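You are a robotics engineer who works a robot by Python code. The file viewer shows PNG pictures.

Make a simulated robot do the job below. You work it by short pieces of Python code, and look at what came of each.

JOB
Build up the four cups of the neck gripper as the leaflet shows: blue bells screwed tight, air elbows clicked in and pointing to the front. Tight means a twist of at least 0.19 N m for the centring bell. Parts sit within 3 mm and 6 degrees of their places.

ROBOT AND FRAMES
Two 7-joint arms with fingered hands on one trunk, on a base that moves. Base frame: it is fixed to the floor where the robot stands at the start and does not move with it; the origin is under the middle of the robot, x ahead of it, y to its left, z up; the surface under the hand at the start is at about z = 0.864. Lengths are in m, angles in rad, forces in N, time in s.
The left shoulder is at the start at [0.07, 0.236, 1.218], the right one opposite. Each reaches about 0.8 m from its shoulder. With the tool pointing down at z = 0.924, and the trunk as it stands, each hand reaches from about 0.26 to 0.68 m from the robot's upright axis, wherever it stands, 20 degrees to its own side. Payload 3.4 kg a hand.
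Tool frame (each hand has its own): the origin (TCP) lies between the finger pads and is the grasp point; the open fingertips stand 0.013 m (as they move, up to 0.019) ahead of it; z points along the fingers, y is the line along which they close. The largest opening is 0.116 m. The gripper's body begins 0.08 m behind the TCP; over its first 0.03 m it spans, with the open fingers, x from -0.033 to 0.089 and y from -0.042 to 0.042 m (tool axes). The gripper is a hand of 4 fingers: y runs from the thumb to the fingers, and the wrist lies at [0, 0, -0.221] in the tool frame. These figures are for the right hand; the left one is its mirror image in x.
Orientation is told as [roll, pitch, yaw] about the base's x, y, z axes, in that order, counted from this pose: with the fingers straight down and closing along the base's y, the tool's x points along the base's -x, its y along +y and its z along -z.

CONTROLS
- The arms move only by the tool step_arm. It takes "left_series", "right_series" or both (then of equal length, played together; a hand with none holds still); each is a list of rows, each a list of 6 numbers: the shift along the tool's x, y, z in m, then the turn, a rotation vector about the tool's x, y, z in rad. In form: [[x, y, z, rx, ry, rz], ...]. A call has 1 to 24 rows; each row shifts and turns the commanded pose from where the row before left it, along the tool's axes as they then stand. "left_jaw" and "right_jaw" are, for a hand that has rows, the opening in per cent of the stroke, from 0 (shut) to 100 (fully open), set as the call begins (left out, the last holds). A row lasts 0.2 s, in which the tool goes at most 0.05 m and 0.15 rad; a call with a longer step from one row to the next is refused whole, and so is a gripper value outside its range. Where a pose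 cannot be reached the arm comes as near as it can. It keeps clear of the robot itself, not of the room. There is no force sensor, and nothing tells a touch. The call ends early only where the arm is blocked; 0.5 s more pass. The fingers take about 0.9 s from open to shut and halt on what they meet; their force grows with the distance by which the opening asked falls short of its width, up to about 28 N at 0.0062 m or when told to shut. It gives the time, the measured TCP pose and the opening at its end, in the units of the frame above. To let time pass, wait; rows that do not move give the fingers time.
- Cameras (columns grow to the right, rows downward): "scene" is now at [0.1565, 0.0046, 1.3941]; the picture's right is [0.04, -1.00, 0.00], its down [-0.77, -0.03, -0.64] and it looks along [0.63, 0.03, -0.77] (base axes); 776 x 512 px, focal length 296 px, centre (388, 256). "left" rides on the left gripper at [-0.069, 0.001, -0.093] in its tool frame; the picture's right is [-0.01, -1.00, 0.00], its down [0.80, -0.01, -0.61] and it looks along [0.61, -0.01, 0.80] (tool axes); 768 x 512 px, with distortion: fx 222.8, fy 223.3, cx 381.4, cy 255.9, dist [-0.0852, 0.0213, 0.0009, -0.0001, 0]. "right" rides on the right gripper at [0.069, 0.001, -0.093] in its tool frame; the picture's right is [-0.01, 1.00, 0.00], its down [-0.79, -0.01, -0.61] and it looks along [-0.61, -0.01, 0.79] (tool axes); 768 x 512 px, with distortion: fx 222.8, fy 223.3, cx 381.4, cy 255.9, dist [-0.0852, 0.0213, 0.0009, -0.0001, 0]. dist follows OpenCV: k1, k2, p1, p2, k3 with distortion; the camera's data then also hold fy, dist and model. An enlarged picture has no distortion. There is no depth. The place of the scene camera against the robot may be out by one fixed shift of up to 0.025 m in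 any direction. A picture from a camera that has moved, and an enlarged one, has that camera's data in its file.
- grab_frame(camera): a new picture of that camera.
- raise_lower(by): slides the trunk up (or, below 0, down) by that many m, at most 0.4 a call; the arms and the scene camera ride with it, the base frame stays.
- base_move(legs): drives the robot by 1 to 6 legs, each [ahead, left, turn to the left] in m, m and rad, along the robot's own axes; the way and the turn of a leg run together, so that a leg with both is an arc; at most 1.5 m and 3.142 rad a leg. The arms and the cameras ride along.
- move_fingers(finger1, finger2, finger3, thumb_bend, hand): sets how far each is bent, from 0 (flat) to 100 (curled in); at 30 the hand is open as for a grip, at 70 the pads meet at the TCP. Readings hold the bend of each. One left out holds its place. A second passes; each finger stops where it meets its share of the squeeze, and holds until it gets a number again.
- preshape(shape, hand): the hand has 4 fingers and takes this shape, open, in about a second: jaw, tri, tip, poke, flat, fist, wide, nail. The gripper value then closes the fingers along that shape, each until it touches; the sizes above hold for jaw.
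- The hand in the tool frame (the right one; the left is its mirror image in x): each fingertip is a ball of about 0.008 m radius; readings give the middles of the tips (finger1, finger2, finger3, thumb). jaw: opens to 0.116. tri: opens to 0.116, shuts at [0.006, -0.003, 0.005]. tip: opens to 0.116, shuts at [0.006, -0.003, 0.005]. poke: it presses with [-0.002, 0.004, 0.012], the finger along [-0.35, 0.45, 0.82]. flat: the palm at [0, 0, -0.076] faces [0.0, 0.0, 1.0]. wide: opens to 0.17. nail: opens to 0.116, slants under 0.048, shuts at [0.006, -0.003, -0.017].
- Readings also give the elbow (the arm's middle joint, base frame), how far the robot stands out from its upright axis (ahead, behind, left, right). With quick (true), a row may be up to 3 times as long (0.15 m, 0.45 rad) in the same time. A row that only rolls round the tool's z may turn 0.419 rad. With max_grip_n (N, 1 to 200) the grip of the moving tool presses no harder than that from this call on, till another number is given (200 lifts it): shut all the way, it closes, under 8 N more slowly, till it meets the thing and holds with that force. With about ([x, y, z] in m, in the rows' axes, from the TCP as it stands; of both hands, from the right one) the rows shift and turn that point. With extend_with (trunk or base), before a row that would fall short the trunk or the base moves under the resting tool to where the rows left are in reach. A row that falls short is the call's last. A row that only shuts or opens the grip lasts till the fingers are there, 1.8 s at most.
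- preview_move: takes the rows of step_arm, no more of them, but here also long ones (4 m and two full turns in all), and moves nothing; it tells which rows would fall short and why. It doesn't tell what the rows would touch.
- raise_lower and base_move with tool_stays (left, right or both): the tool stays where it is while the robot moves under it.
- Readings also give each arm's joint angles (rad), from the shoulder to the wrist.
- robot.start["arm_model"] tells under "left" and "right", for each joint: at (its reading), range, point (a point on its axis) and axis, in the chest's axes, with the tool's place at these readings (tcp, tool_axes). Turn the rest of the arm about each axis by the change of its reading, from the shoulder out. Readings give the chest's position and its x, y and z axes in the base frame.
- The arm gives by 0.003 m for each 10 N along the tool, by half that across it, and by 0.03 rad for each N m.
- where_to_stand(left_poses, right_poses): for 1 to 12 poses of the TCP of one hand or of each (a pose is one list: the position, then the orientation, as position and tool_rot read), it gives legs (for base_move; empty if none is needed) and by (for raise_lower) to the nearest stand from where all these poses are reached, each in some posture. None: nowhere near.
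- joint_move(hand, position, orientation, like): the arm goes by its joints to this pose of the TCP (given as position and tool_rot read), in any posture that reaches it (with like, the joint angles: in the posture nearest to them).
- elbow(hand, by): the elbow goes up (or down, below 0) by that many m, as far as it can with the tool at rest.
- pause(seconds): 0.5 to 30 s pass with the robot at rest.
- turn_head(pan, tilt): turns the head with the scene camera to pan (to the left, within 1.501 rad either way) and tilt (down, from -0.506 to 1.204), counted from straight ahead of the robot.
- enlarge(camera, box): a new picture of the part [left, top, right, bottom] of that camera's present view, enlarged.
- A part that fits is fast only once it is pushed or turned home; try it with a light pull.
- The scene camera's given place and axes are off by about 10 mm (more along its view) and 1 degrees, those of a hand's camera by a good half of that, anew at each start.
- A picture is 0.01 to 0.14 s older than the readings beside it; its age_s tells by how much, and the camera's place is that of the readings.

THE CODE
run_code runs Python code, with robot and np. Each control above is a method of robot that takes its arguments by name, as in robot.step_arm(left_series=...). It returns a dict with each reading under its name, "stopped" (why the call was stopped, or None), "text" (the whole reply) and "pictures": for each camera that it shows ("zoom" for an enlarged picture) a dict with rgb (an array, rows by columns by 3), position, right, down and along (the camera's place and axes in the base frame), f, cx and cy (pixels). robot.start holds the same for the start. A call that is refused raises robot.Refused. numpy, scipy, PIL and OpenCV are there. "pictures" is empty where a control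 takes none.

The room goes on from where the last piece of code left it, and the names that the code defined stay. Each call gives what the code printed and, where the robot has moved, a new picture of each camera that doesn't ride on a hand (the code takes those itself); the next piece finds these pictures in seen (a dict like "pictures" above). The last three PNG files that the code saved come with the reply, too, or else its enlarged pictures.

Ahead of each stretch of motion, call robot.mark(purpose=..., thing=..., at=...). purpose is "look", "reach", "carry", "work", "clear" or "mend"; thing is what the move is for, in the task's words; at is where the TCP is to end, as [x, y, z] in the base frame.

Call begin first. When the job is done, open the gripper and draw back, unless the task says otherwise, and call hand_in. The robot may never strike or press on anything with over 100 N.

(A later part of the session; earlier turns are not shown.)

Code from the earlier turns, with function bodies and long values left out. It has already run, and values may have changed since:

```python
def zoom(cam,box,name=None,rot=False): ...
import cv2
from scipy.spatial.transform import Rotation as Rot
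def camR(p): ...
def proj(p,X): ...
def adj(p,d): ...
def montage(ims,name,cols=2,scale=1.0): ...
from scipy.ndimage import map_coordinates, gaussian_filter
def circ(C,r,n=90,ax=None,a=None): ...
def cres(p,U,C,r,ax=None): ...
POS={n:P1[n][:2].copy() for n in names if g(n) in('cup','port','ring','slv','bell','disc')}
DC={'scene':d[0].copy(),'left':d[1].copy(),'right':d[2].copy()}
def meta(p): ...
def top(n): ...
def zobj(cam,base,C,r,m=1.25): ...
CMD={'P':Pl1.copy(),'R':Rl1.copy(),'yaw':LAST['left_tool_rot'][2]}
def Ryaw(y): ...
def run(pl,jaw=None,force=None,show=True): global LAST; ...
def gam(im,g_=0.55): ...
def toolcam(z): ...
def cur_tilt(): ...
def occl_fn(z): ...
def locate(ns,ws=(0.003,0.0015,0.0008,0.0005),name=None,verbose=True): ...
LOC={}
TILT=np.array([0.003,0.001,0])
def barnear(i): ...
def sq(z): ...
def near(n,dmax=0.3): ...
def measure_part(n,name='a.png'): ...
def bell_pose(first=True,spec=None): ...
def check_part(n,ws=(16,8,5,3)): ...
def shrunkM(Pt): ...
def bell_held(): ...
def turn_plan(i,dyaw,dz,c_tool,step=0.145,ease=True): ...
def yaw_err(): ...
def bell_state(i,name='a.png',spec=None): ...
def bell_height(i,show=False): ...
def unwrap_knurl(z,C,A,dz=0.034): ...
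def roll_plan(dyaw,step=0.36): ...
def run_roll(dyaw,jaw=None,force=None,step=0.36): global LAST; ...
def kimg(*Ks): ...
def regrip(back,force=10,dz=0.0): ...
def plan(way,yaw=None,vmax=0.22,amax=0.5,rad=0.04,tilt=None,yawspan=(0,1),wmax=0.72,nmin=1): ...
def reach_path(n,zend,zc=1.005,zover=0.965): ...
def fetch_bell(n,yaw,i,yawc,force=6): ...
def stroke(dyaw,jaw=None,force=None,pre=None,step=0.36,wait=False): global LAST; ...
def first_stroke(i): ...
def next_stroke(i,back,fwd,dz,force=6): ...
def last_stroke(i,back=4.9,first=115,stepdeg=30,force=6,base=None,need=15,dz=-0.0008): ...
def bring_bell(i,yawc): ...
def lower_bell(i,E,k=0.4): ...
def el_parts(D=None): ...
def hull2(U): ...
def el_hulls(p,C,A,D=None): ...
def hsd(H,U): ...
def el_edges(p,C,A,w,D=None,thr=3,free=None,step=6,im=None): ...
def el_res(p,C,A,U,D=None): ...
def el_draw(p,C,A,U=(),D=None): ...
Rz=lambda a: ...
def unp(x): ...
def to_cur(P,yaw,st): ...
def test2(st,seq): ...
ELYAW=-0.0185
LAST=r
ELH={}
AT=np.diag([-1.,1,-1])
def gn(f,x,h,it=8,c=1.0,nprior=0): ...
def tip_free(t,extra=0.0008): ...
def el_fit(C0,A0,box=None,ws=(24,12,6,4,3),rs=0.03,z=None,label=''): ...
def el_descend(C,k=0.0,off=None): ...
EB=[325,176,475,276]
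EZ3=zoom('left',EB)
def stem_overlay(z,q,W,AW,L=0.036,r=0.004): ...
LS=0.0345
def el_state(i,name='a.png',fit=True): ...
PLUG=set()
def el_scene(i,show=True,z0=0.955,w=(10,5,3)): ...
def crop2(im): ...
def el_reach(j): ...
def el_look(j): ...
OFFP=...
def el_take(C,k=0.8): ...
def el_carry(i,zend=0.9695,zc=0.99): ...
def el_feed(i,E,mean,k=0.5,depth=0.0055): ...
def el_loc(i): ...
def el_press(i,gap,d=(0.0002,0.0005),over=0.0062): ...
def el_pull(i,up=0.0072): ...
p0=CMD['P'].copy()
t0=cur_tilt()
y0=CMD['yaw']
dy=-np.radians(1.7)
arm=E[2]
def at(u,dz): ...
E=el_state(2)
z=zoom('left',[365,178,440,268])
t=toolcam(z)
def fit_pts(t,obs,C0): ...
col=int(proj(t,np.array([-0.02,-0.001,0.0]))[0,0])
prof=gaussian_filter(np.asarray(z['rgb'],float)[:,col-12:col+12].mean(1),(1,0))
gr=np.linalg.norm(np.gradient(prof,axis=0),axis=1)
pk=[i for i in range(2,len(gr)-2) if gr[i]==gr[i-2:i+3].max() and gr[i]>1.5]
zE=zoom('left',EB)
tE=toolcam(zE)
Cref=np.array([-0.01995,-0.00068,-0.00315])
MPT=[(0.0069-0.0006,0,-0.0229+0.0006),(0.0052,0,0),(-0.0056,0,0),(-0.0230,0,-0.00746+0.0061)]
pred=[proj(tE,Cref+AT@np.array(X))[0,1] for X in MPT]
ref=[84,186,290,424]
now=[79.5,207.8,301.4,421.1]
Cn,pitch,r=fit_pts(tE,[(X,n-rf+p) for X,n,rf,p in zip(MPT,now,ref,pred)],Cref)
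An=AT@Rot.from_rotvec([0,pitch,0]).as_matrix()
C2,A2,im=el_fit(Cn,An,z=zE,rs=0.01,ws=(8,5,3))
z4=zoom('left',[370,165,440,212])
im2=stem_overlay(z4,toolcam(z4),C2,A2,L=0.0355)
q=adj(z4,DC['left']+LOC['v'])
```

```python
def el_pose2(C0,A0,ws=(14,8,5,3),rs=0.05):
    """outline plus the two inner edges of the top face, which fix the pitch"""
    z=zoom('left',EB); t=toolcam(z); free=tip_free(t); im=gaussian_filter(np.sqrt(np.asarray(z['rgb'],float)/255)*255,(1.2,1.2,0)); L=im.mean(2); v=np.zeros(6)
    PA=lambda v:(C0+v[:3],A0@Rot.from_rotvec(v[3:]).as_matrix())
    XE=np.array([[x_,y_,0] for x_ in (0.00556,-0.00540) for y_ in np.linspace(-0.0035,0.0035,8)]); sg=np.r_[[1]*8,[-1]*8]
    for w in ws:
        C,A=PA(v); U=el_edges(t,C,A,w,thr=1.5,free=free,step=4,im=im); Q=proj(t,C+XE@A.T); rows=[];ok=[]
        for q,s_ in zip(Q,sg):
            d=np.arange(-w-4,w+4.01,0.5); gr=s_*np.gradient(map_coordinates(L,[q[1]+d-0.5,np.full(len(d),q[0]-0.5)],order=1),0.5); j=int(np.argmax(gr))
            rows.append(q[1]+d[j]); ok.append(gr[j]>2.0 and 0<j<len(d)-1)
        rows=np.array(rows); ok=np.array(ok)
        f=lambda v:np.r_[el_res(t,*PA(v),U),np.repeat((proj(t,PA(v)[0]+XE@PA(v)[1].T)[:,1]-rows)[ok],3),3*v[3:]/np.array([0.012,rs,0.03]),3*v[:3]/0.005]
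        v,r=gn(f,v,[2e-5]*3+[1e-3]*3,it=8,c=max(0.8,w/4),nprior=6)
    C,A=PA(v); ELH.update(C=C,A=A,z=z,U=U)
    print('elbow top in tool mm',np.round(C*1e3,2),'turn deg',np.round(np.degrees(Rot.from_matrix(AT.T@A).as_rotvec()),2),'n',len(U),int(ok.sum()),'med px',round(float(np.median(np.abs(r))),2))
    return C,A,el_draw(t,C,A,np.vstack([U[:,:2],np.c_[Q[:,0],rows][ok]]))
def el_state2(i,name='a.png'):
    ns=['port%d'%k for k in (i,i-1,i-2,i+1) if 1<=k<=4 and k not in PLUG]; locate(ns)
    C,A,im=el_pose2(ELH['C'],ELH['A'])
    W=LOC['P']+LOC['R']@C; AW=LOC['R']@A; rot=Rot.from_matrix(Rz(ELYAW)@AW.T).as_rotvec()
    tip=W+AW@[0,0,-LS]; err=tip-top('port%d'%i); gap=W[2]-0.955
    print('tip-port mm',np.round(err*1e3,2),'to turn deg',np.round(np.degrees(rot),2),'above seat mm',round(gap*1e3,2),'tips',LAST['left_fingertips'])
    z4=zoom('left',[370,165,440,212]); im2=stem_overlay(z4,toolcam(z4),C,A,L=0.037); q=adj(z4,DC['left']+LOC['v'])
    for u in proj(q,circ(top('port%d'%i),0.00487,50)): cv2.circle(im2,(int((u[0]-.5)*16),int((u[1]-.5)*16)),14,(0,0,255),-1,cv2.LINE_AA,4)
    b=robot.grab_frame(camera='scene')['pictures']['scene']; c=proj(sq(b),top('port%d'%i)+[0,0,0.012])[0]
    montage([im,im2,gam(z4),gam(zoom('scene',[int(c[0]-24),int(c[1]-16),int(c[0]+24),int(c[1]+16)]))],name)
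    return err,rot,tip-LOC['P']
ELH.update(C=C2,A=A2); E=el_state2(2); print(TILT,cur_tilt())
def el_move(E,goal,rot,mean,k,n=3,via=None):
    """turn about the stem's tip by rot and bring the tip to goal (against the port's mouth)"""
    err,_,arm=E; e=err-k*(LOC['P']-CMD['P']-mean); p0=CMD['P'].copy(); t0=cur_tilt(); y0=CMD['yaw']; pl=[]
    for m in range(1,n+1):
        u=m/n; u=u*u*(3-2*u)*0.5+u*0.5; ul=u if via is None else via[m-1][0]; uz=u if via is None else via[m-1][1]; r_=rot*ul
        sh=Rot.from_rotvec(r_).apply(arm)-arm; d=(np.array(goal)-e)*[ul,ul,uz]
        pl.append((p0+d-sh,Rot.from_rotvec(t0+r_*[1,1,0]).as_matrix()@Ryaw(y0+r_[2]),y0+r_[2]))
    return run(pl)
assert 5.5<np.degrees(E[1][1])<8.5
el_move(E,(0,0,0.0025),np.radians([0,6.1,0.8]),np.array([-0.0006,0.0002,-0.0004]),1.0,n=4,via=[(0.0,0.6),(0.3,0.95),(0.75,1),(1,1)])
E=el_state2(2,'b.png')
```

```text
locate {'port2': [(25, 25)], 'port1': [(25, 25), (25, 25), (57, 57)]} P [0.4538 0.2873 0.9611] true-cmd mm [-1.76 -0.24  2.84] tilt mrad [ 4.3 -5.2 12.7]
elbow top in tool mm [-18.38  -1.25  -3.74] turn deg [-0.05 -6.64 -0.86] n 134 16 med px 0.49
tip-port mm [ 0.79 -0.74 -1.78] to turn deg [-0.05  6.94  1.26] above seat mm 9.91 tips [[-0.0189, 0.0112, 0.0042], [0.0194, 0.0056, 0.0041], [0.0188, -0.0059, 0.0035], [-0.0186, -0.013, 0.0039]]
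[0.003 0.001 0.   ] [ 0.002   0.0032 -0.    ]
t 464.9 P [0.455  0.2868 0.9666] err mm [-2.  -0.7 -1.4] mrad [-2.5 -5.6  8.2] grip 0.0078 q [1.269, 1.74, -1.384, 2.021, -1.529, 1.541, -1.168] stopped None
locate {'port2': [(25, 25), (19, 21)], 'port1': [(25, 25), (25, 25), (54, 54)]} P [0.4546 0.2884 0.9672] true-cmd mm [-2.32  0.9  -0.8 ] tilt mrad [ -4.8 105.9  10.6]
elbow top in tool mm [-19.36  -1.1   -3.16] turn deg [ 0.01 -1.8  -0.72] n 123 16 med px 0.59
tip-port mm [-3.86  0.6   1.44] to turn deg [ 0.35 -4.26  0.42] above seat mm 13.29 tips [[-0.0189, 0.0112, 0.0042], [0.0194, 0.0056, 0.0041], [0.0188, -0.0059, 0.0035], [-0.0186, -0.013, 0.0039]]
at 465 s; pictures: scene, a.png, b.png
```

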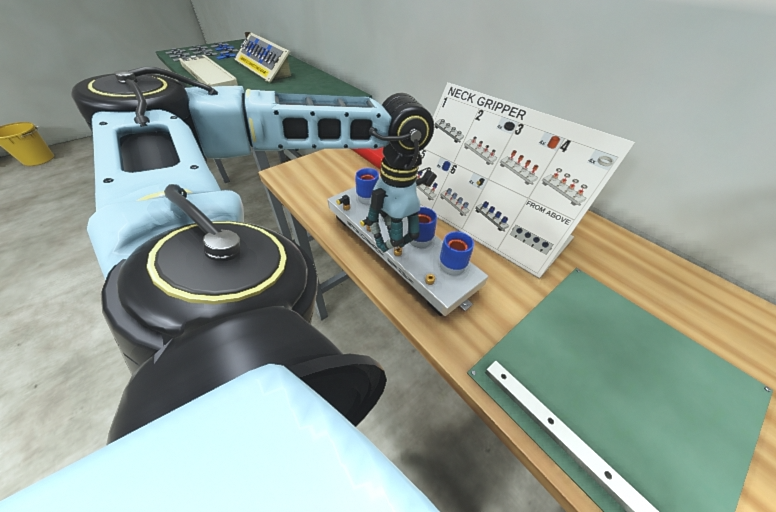

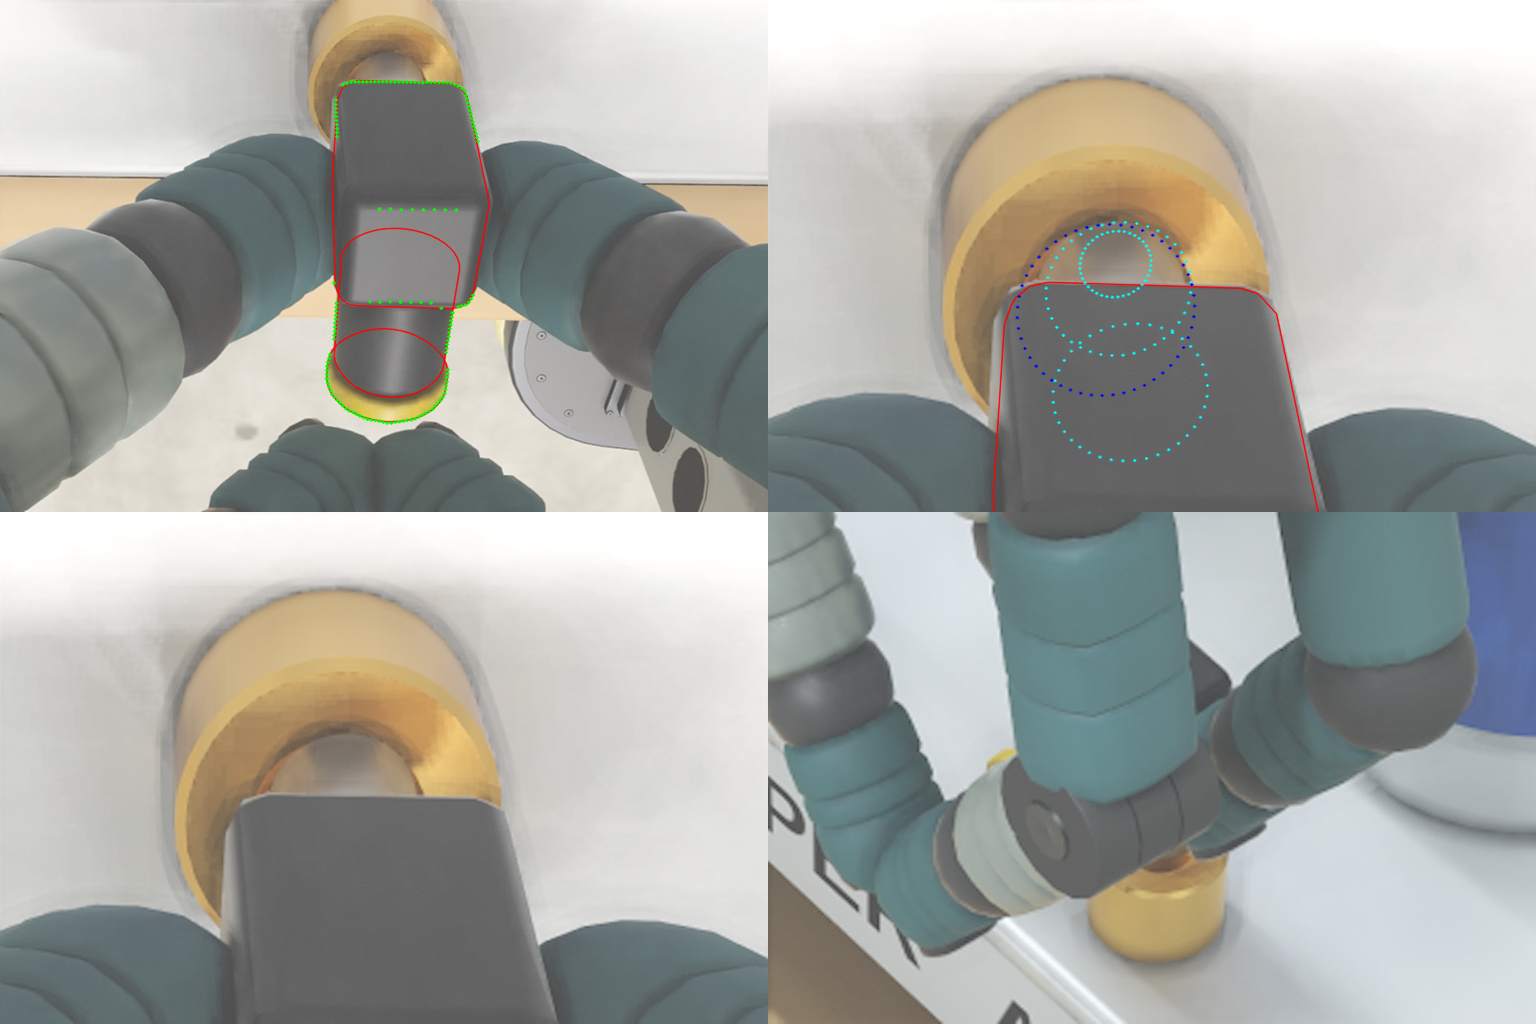

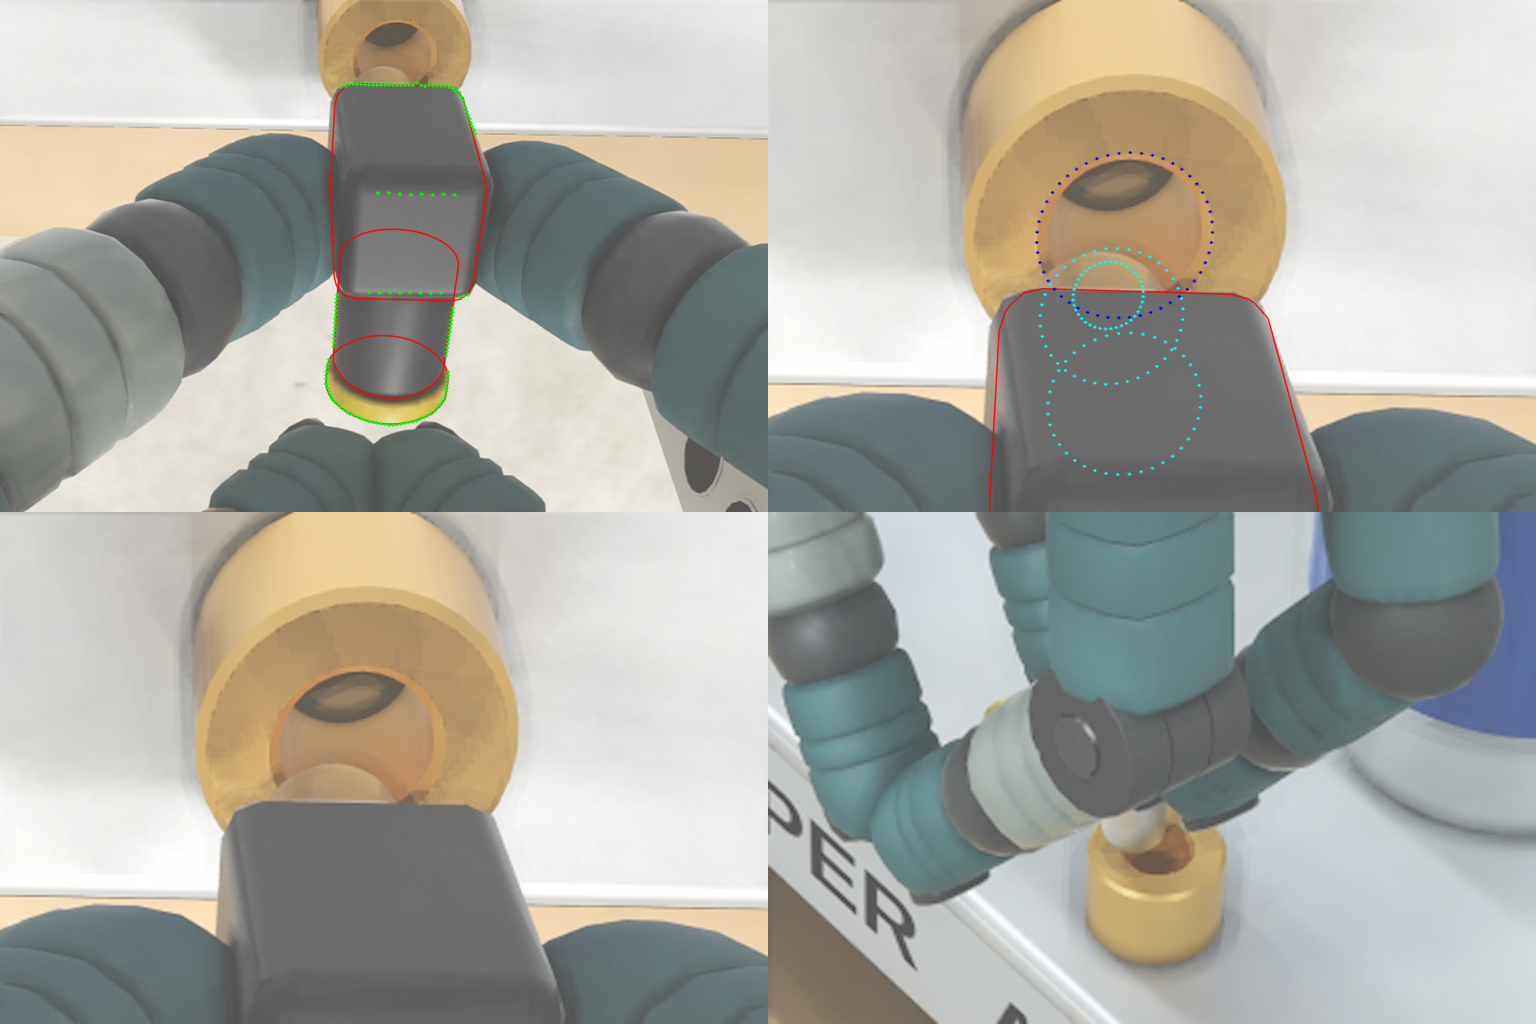

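```python
ELH['C']=np.array([-0.01995,-0.0011,-0.00315])
E=el_state(2,None)
el_move(E,(0,0,0.002),E[1]*[0.6,1,0.8],np.array([-0.0013,0.0007,-0.0006]),0.7,n=4,via=[(0.15,2.0),(0.5,2.5),(0.85,1.8),(1,1)])
ELH['C']=np.array([-0.01995,-0.0011,-0.00315]); E=el_state(2)
```

```text
locate {'port2': [(25, 25), (20, 20)], 'port1': [(25, 25), (25, 25), (54, 54)]} P [0.4546 0.2884 0.9672] true-cmd mm [-2.32  0.89 -0.81] tilt mrad [ -4.8 105.9  10.5]
 elbow top in tool mm [-19.9   -1.18  -3.16] turn deg (own axes) [ 0.37 -0.22 -0.96] n 134 med px 0.51
tip-port mm [-4.27  0.74  1.47] to turn deg [-0.03 -5.84  0.68] block gap mm 13.33 tips [[-0.0189, 0.0112, 0.0042], [0.0194, 0.0056, 0.0041], [0.0188, -0.0059, 0.0035], [-0.0186, -0.013, 0.0039]]
t 466.4 P [0.4568 0.2856 0.9642] err mm [-0.4 -1.2 -2.3] mrad [-2.7 -0.8  7.4] grip 0.008 q [1.265, 1.81, -1.396, 2.101, -1.569, 1.433, -1.147] stopped None
locate {'port2': [(25, 25)], 'port1': [(26, 26), (26, 26), (57, 57)]} P [0.4562 0.2869 0.9656] true-cmd mm [-1.04  0.12 -0.97] tilt mrad [-2.   6.5  8. ]
 elbow top in tool mm [-19.8   -1.1   -3.17] turn deg (own axes) [ 0.21 -0.4  -1.01] n 131 med px 0.44
tip-port mm [ 0.5  -0.57  1.65] to turn deg [-0.09  0.03  0.32] block gap mm 13.7 tips [[-0.0189, 0.0112, 0.0042], [0.0194, 0.0056, 0.0041], [0.0188, -0.0059, 0.0035], [-0.0186, -0.013, 0.0039]]
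at 466 s; pictures: scene, a.png
```

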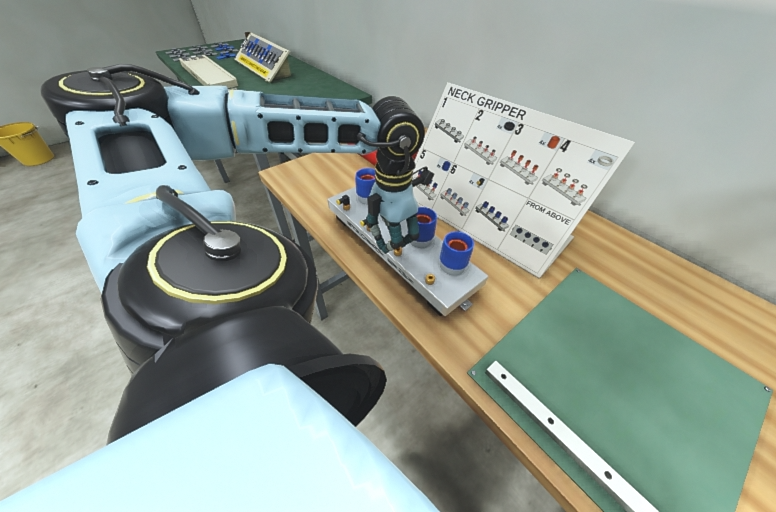

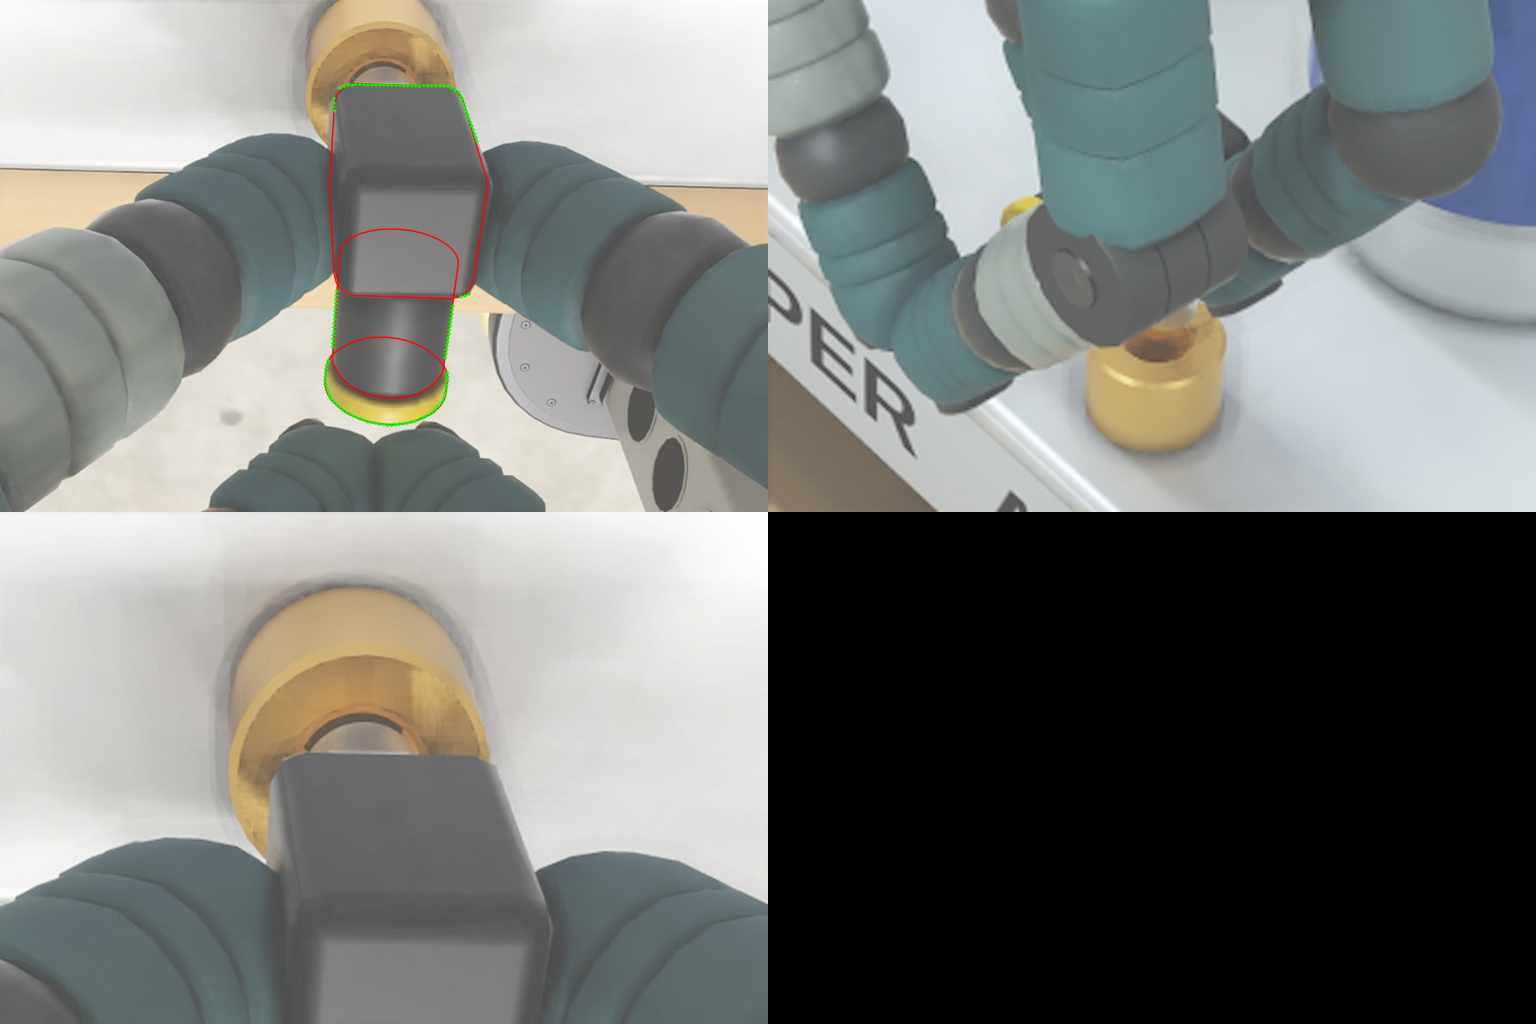

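```python
robot.mark(purpose='work',thing='air elbow',at=[float(POS['port2'][0]-0.02),float(POS['port2'][1]),0.951])
el_move(E,(-0.0004,-0.0001,-0.003),np.zeros(3),np.array([-0.0012,0.0002,-0.0007]),0.4,n=3,via=[(1,0.15),(1,0.6),(1,1)])
E=el_state(2)
```

```text
t 467.7 P [0.4566 0.2853 0.9608] err mm [ 0.2 -1.9 -1. ] mrad [-2.7 -0.8  7.4] grip 0.0075 q [1.257, 1.81, -1.405, 2.098, -1.574, 1.415, -1.15] stopped None
locate {'port2': [(25, 25)], 'port1': [(26, 26), (26, 26), (55, 55)]} P [0.4557 0.2876 0.9609] true-cmd mm [-0.7   0.37 -0.84] tilt mrad [-1.9  5.8  7.8]
 elbow top in tool mm [-19.75  -0.85  -3.08] turn deg (own axes) [-0.89  0.3  -1.53] n 133 med px 0.4
tip-port mm [-0.45 -0.29 -3.06] to turn deg [ 1.   -0.64  0.85] block gap mm 8.98 tips [[-0.0189, 0.0112, 0.0042], [0.0194, 0.0056, 0.0041], [0.0188, -0.0059, 0.0035], [-0.0186, -0.013, 0.0039]]
at 468 s; pictures: scene, a.png
```

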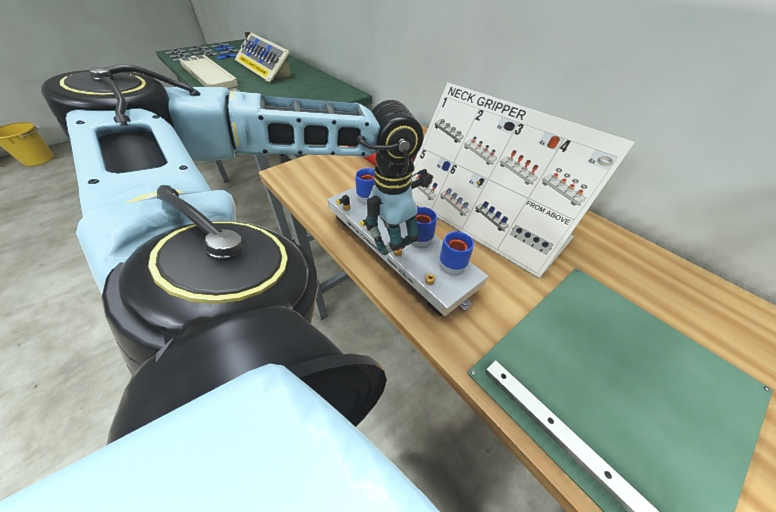

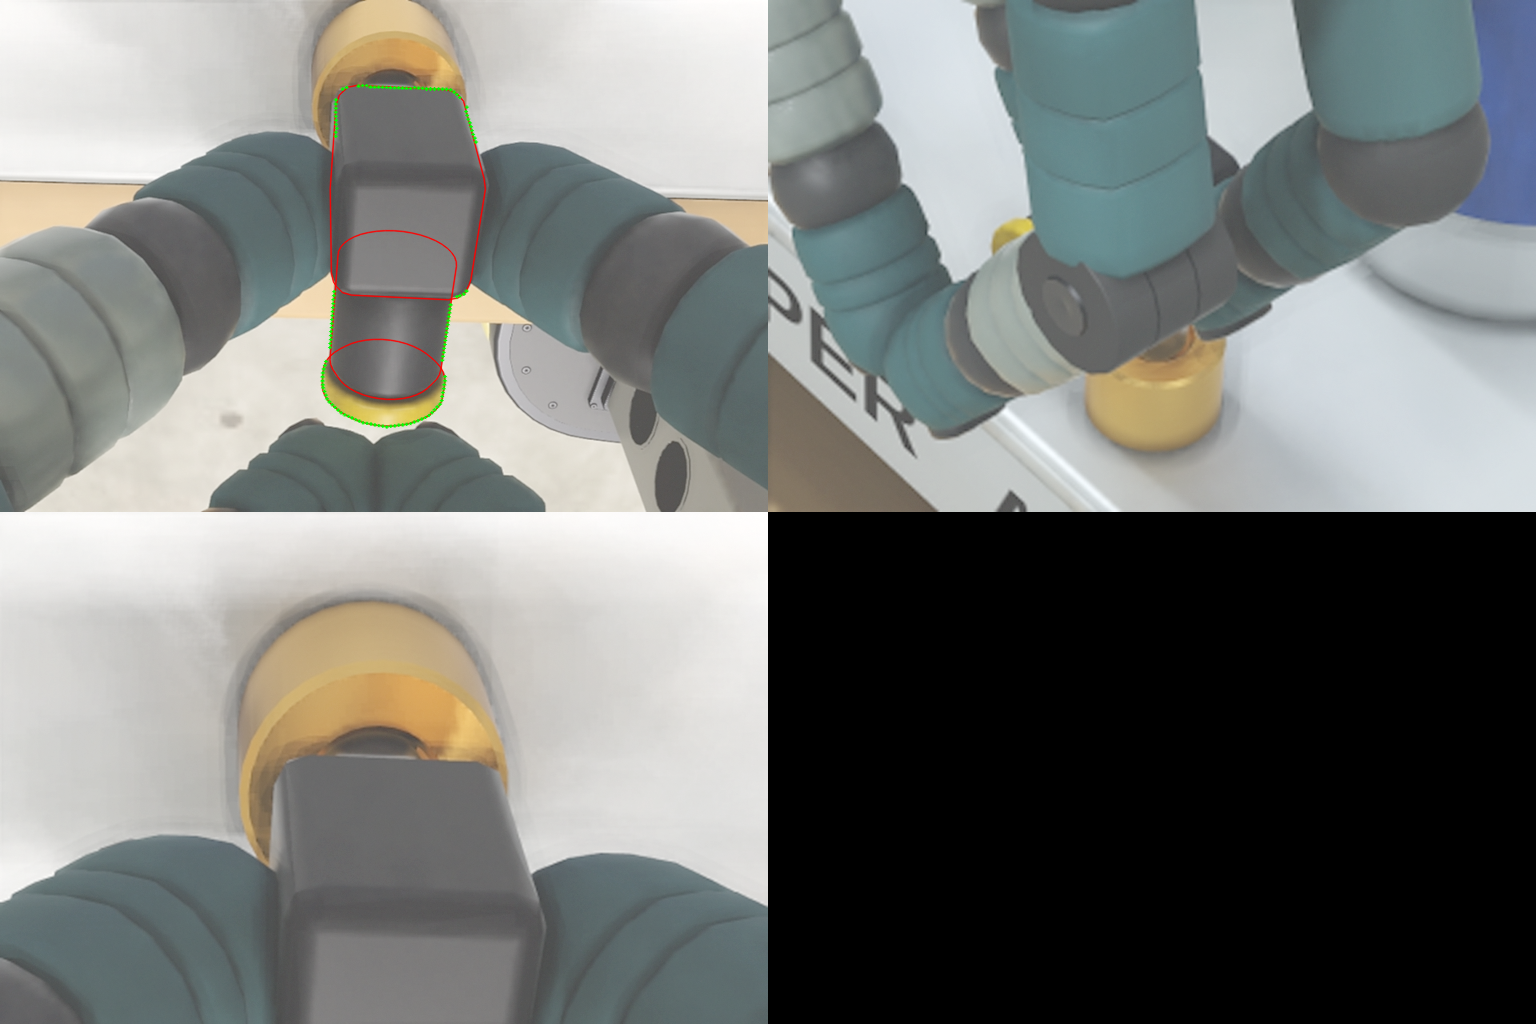

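```python
I1=el_press(2,0.009,d=(0.0,0.0),over=0.0058)
montage(I1,'a.png')
```

```text
t 469.5 P [0.4545 0.2851 0.9498] err mm [-1.9 -2.1  2.8] mrad [-1.8 -9.8  6.4] grip 0.0081 q [1.236, 1.806, -1.426, 2.098, -1.595, 1.374, -1.145] stopped None
[[-0.0189, 0.0112, 0.0042], [0.0194, 0.0056, 0.0041], [0.0191, -0.0049, 0.0041], [-0.0186, -0.013, 0.0039]]
locate {'port1': [(25, 25), (25, 25), (54, 54)]} P [0.4546 0.2865 0.9491] true-cmd mm [-1.76 -0.71  2.14] tilt mrad [-1.5 -1.   8.3]
at 469 s; pictures: scene, a.png
```

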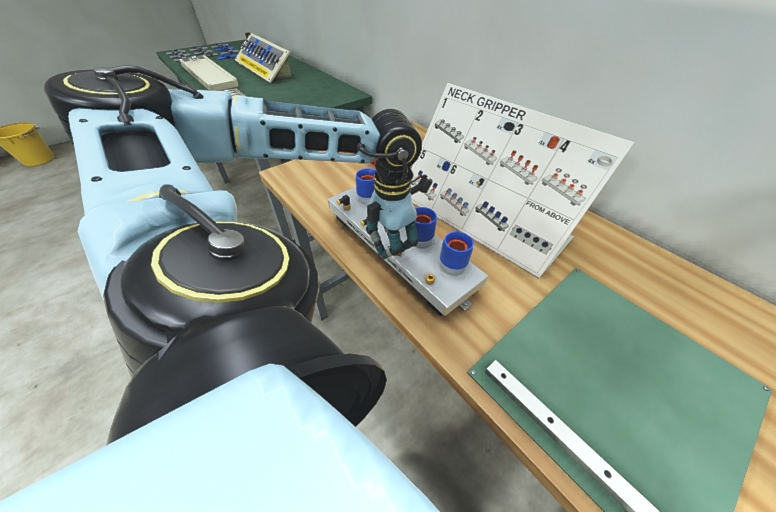

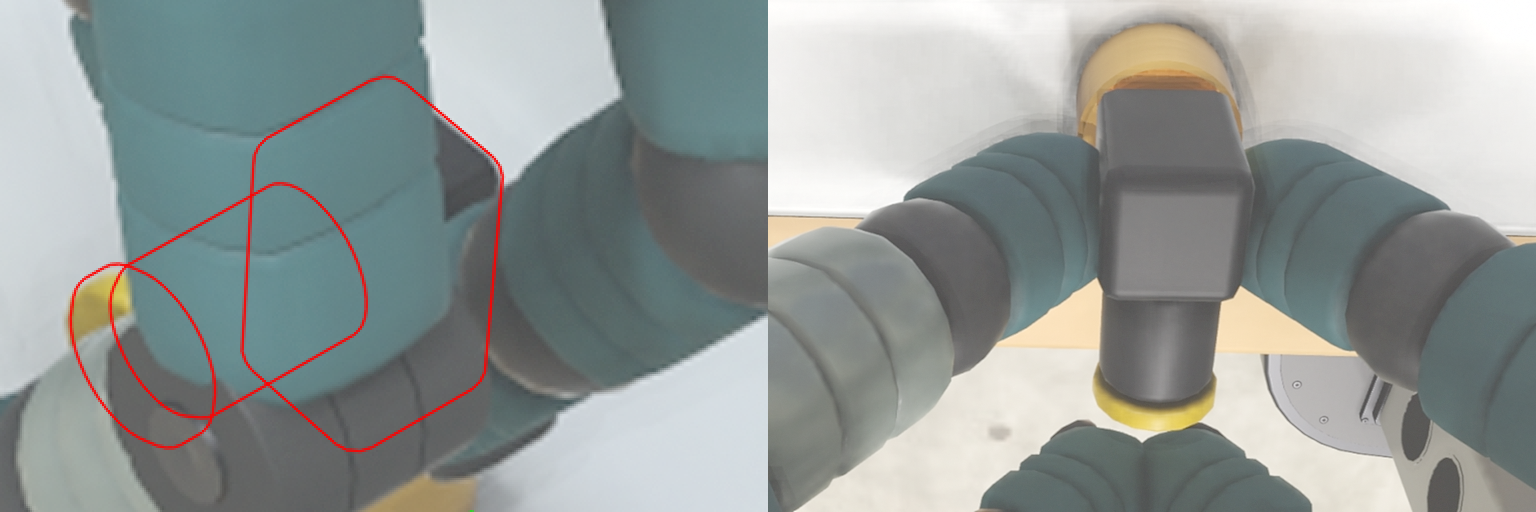

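```python
I2=el_pull(2,0.0066)
montage(I1+I2,'a.png')
```

```text
t 470.8 P [0.4555 0.2848 0.9524] err mm [-0.9 -2.4 -1.2] mrad [-3.6  3.3  7.4] grip 0.0079 q [1.237, 1.805, -1.415, 2.096, -1.587, 1.391, -1.145] stopped None
[[-0.0189, 0.0112, 0.0042], [0.0194, 0.0056, 0.0041], [0.018, -0.0061, 0.0046], [-0.0182, -0.0135, 0.0039]]
locate {'port1': [(26, 26), (26, 26), (54, 54)]} P [0.455  0.2869 0.9509] true-cmd mm [-1.41 -0.28 -2.62] tilt mrad [-2.3 11.1  6.1]
at 471 s; pictures: scene, a.png
```

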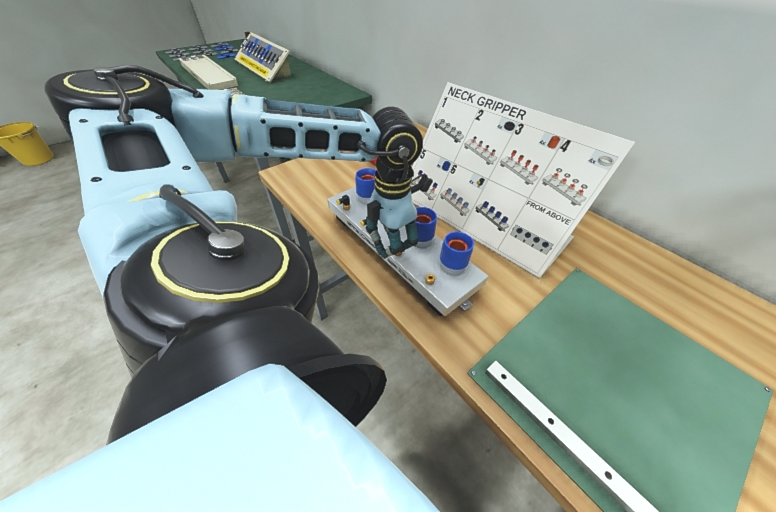

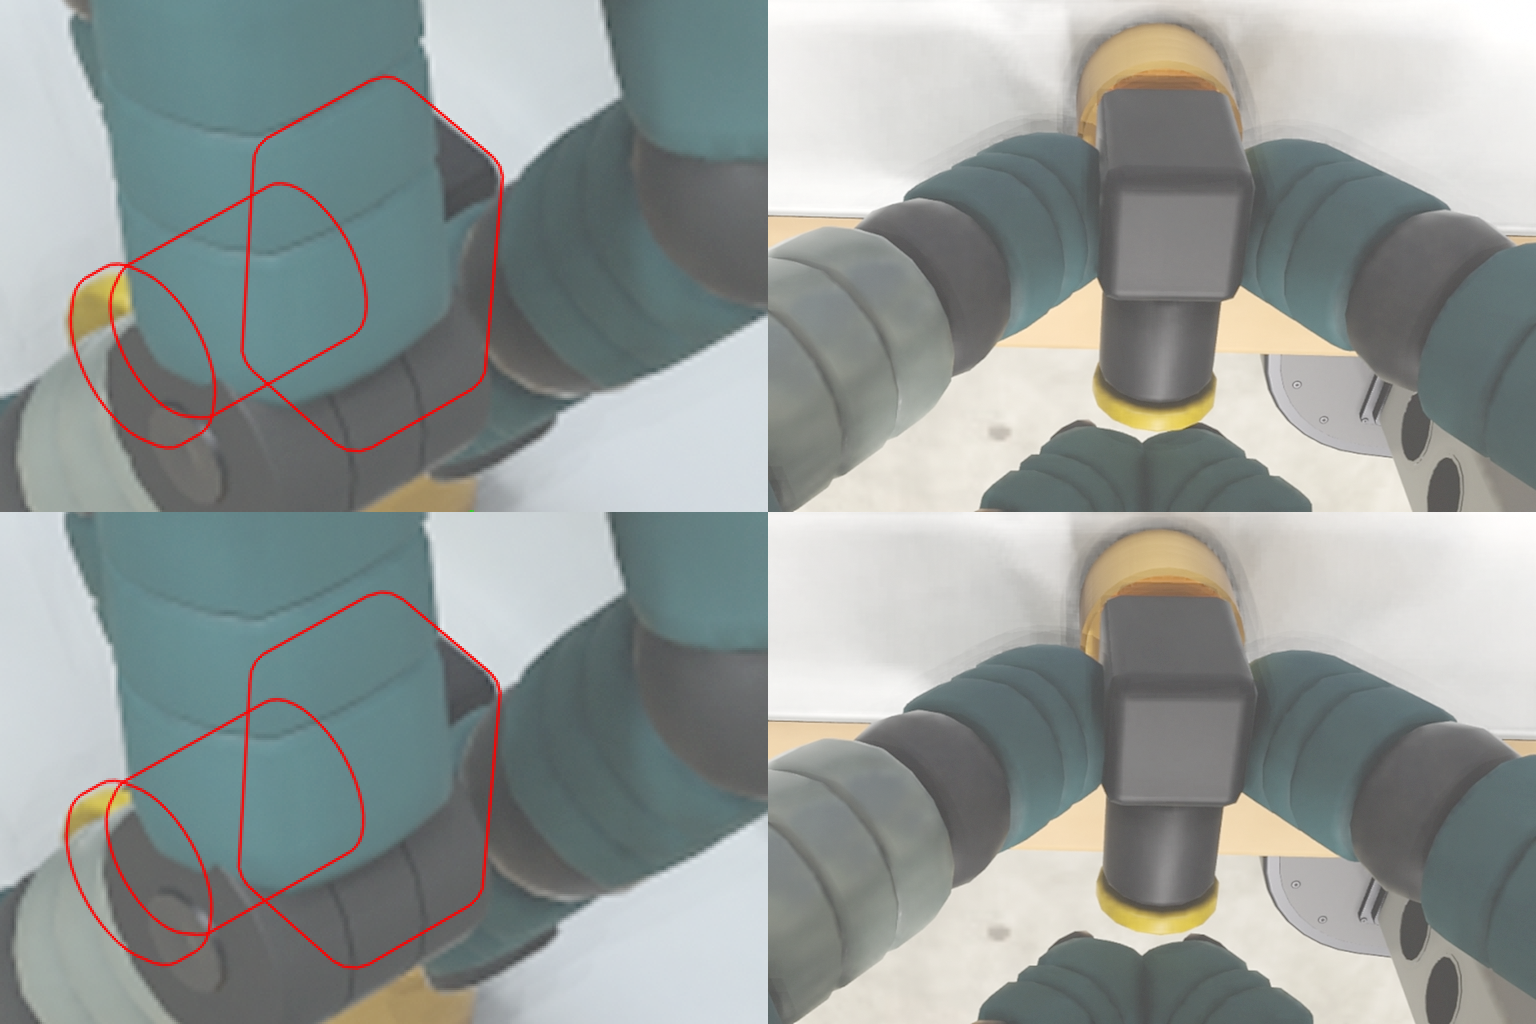

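```python
PLUG.add(2); OFFR=np.array([0.0031,-0.0022,-0.0002]); GT=np.array([-0.0189,-0.0002,-0.0025])
C=el_reach(3)
```

```text
t 471.9 P [0.4548 0.2869 0.9533] err mm [-1.6 -0.3 -0.3] mrad [-4.7 -0.7  6.4] grip 0.0286 q [1.239, 1.808, -1.414, 2.096, -1.585, 1.393, -1.148] stopped None
20 every row is in reach
t 477.4 P [ 0.4299 -0.2613  0.9012] err mm [ 4.5 -2.1  2. ] mrad [-2.7 -0.7  6.4] grip 0.0286 q [1.307, -0.005, -1.595, 1.503, -1.829, 1.531, 0.072] stopped None
elbow in tool mm: readings [-17.8  -1.6   0.3] picture [-17.1  -1.7   0.3] 60
at 477 s; pictures: scene, a.png
```

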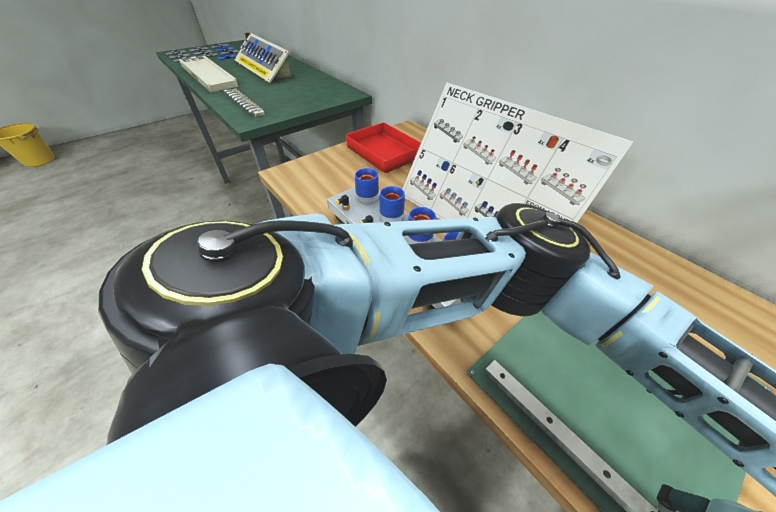

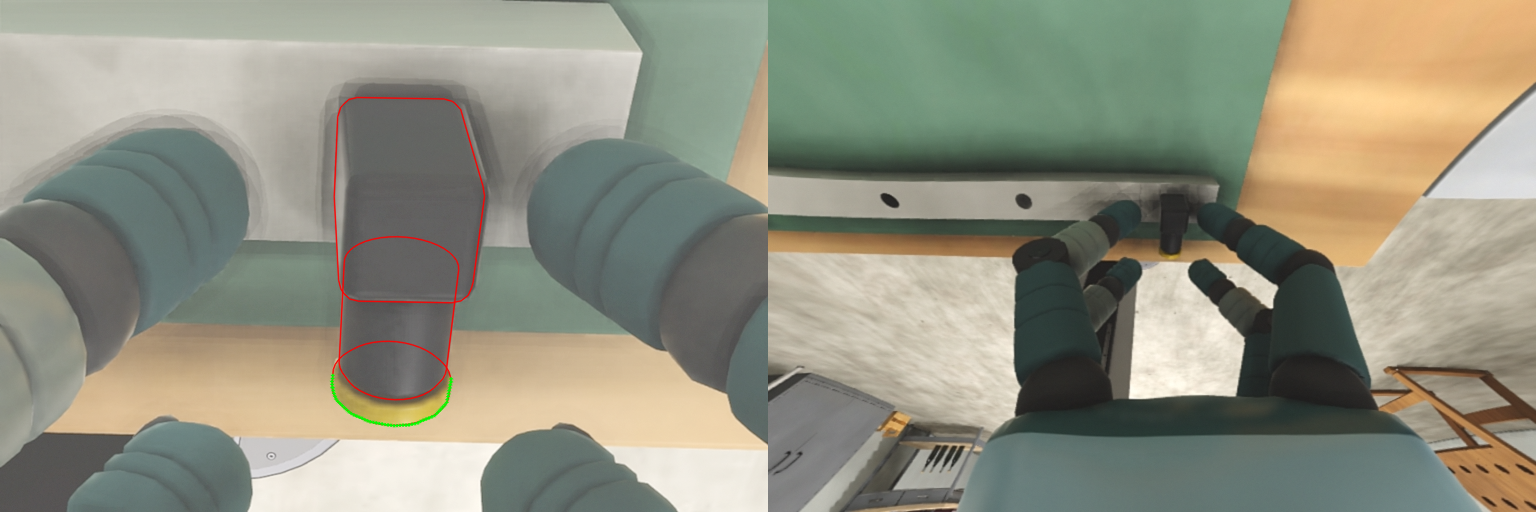

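```python
def locate1(ws=(14,7,4)):
    """port 1 plus the elbow seated on port 2, which fixes the depth"""
    locate(['port1'],verbose=False); v=LOC['v'].copy(); base=LOC['base']; E_=LOC['E']
    Ce=np.r_[POS['port2'],0.9548]; Ae=Rz(ELYAW); z=zobj('left',base,Ce+[-0.008,0,-0.008],0.018); m=meta(z)
    im=gaussian_filter(np.sqrt(np.asarray(z['rgb'],float)/255)*255,(1.2,1.2,0))
    for w in ws:
        q=adj(z,DC['left']+v); U=el_edges(q,Ce,Ae,w,thr=2.0,step=5,im=im); free=occl_fn(z)
        zz=np.array([free(u[:2]) for u in U]); U=U[zz]
        def f(v):
            r=[]
            for n,p,Up,C,alts,D in E_:
                qq=adj(p,DC['left']+v); e=np.array([cres(qq,Up,C+[0,0,dz],rr) for rr,dz in alts]); r.append(e[np.argmin(np.abs(e),0),np.arange(len(Up))]/D/0.6e-3)
            return np.concatenate(r+[el_res(adj(m,DC['left']+v),Ce,Ae,U)/2,v/np.r_[[2e-3]*3,[2.5e-3]*3]])
        v,r=gn(f,v,[2e-5]*3+[2e-4]*3,it=6,c=max(1,w/6),nprior=6)
    p=adj(base,DC['left']+v); t=toolcam(base); R=camR(p)@camR(t).T; P=p['position']-R@t['position']
    print('locate1 P',P,'(port alone',LOC['P'],') true-cmd mm',np.round((P-CMD['P'])*1e3,2),'tilt mrad',np.round(Rot.from_matrix(R@Ryaw(CMD['yaw']).T).as_rotvec()*1e3,1),len(U),[len(e[2]) for e in E_])
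    LOC.update(P=P,R=R,v=v); return el_draw(adj(z,DC['left']+v),Ce,Ae,U)
def el_state1(name='a.png'):
    i=1; im0=locate1()
    C,A,im=el_fit(ELH['C'],AT.copy(),box=EB,rs=0.03,ws=(14,8,5,3))
    W=LOC['P']+LOC['R']@C; AW=LOC['R']@A; rot=Rot.from_matrix(Rz(ELYAW)@AW.T).as_rotvec()
    tip=W+AW@[0,0,-LS]; err=tip-top('port1')
    print('tip-port mm',np.round(err*1e3,2),'to turn deg',np.round(np.degrees(rot),2),'above seat mm',round((W[2]-0.955)*1e3,2),'tips',LAST['left_fingertips'])
    b=robot.grab_frame(camera='scene')['pictures']['scene']; c=proj(sq(b),top('port1')+[0,0,0.012])[0]
    montage([im,im0,gam(zoom('left',[360,165,445,222])),gam(zoom('scene',[int(c[0]-24),int(c[1]-16),int(c[0]+24),int(c[1]+16)]))],name)
    return err,rot,tip-LOC['P']
im=el_take((C+np.array([-0.0178,-0.0016,0.0003]))/2,k=0.75); montage([im],'b.png')
T=np.array(LAST['left_fingertips']); assert 0.020<T[0,1]-T[3,1]<0.031
OFFP[1]=np.array([0.0,0.0002,-0.0005])
el_carry(1,zend=0.9685); ELH['C']=np.array([-0.0188,-0.0005,-0.003])
```

```text
t 477.9 P [ 0.4306 -0.2615  0.8987] err mm [ 6.3 -1.3  1.6] mrad [-2.7 -0.7  6.4] grip 0.0286 q [1.304, -0.009, -1.599, 1.497, -1.833, 1.525, 0.072] stopped None
t 479.6 P [ 0.4305 -0.2616  0.8985] err mm [ 6.2 -1.4  1.4] mrad [-2.7 -0.7  6.4] grip 0.0051 q [1.304, -0.009, -1.599, 1.497, -1.833, 1.525, 0.072] stopped None
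[[-0.0192, 0.0141, 0.0045], [0.0183, 0.006, 0.0044], [0.019, -0.0062, 0.0037], [-0.0178, -0.0119, 0.0039]]
17 every row is in reach
t 484.4 P [0.4568 0.1899 0.9678] err mm [ 1.8 -1.7 -1.2] mrad [-4.7 -0.7  6.4] grip 0.0058 q [1.281, 1.625, -1.374, 2.258, -1.614, 1.492, -0.806] stopped None
[[-0.0196, 0.0129, 0.0043], [0.0194, 0.0049, 0.0047], [0.0188, -0.0046, 0.004], [-0.0175, -0.0104, 0.0038]]
at 484 s; pictures: scene, b.png
```

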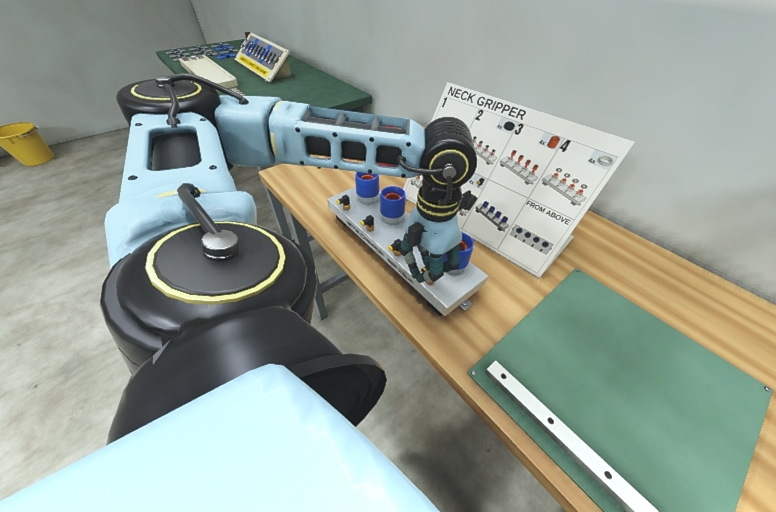

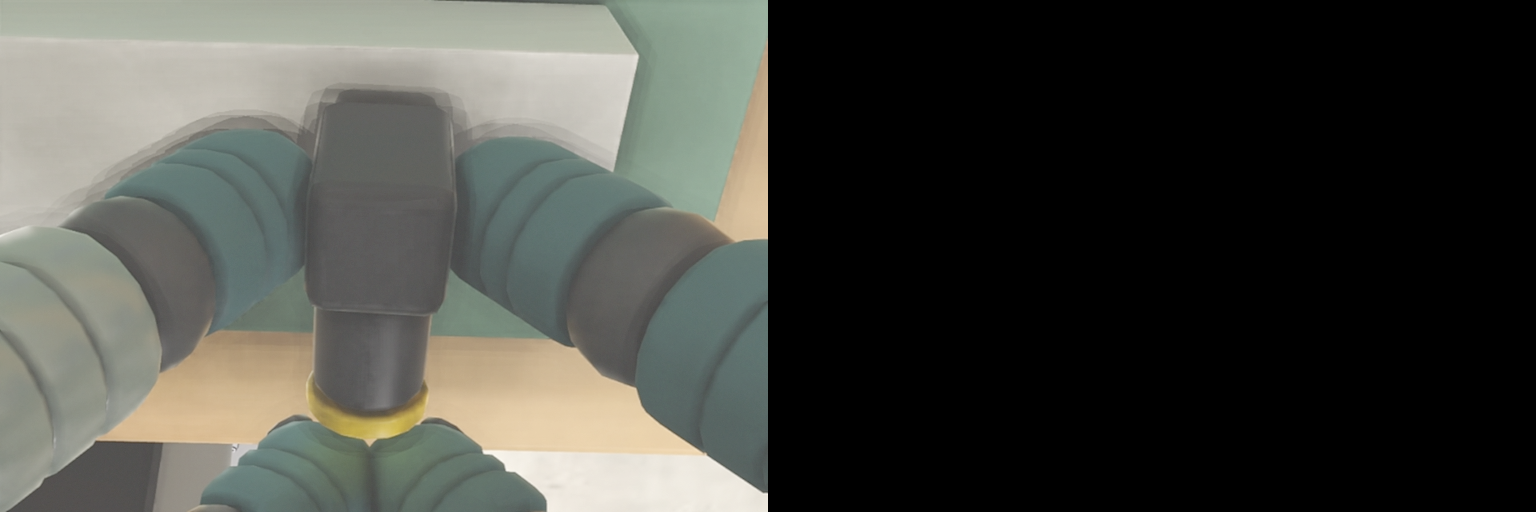

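```python
E=el_state1()
```

```text
locate1 P [0.4564 0.1916 0.9683] (port alone [0.4563 0.1915 0.9684] ) true-cmd mm [ 1.36 -0.07 -0.71] tilt mrad [-0.3 10.2  6.1] 170 [25]
 elbow top in tool mm [-18.27   1.4   -3.62] turn deg (own axes) [-1.96  0.35 -1.24] n 134 med px 0.49
tip-port mm [0.4 0.2 4.8] to turn deg [ 1.98 -0.96  0.65] above seat mm 16.72 tips [[-0.0196, 0.0129, 0.0043], [0.0194, 0.0049, 0.0047], [0.0188, -0.0046, 0.004], [-0.0175, -0.0104, 0.0038]]
at 484 s; pictures: a.png
```

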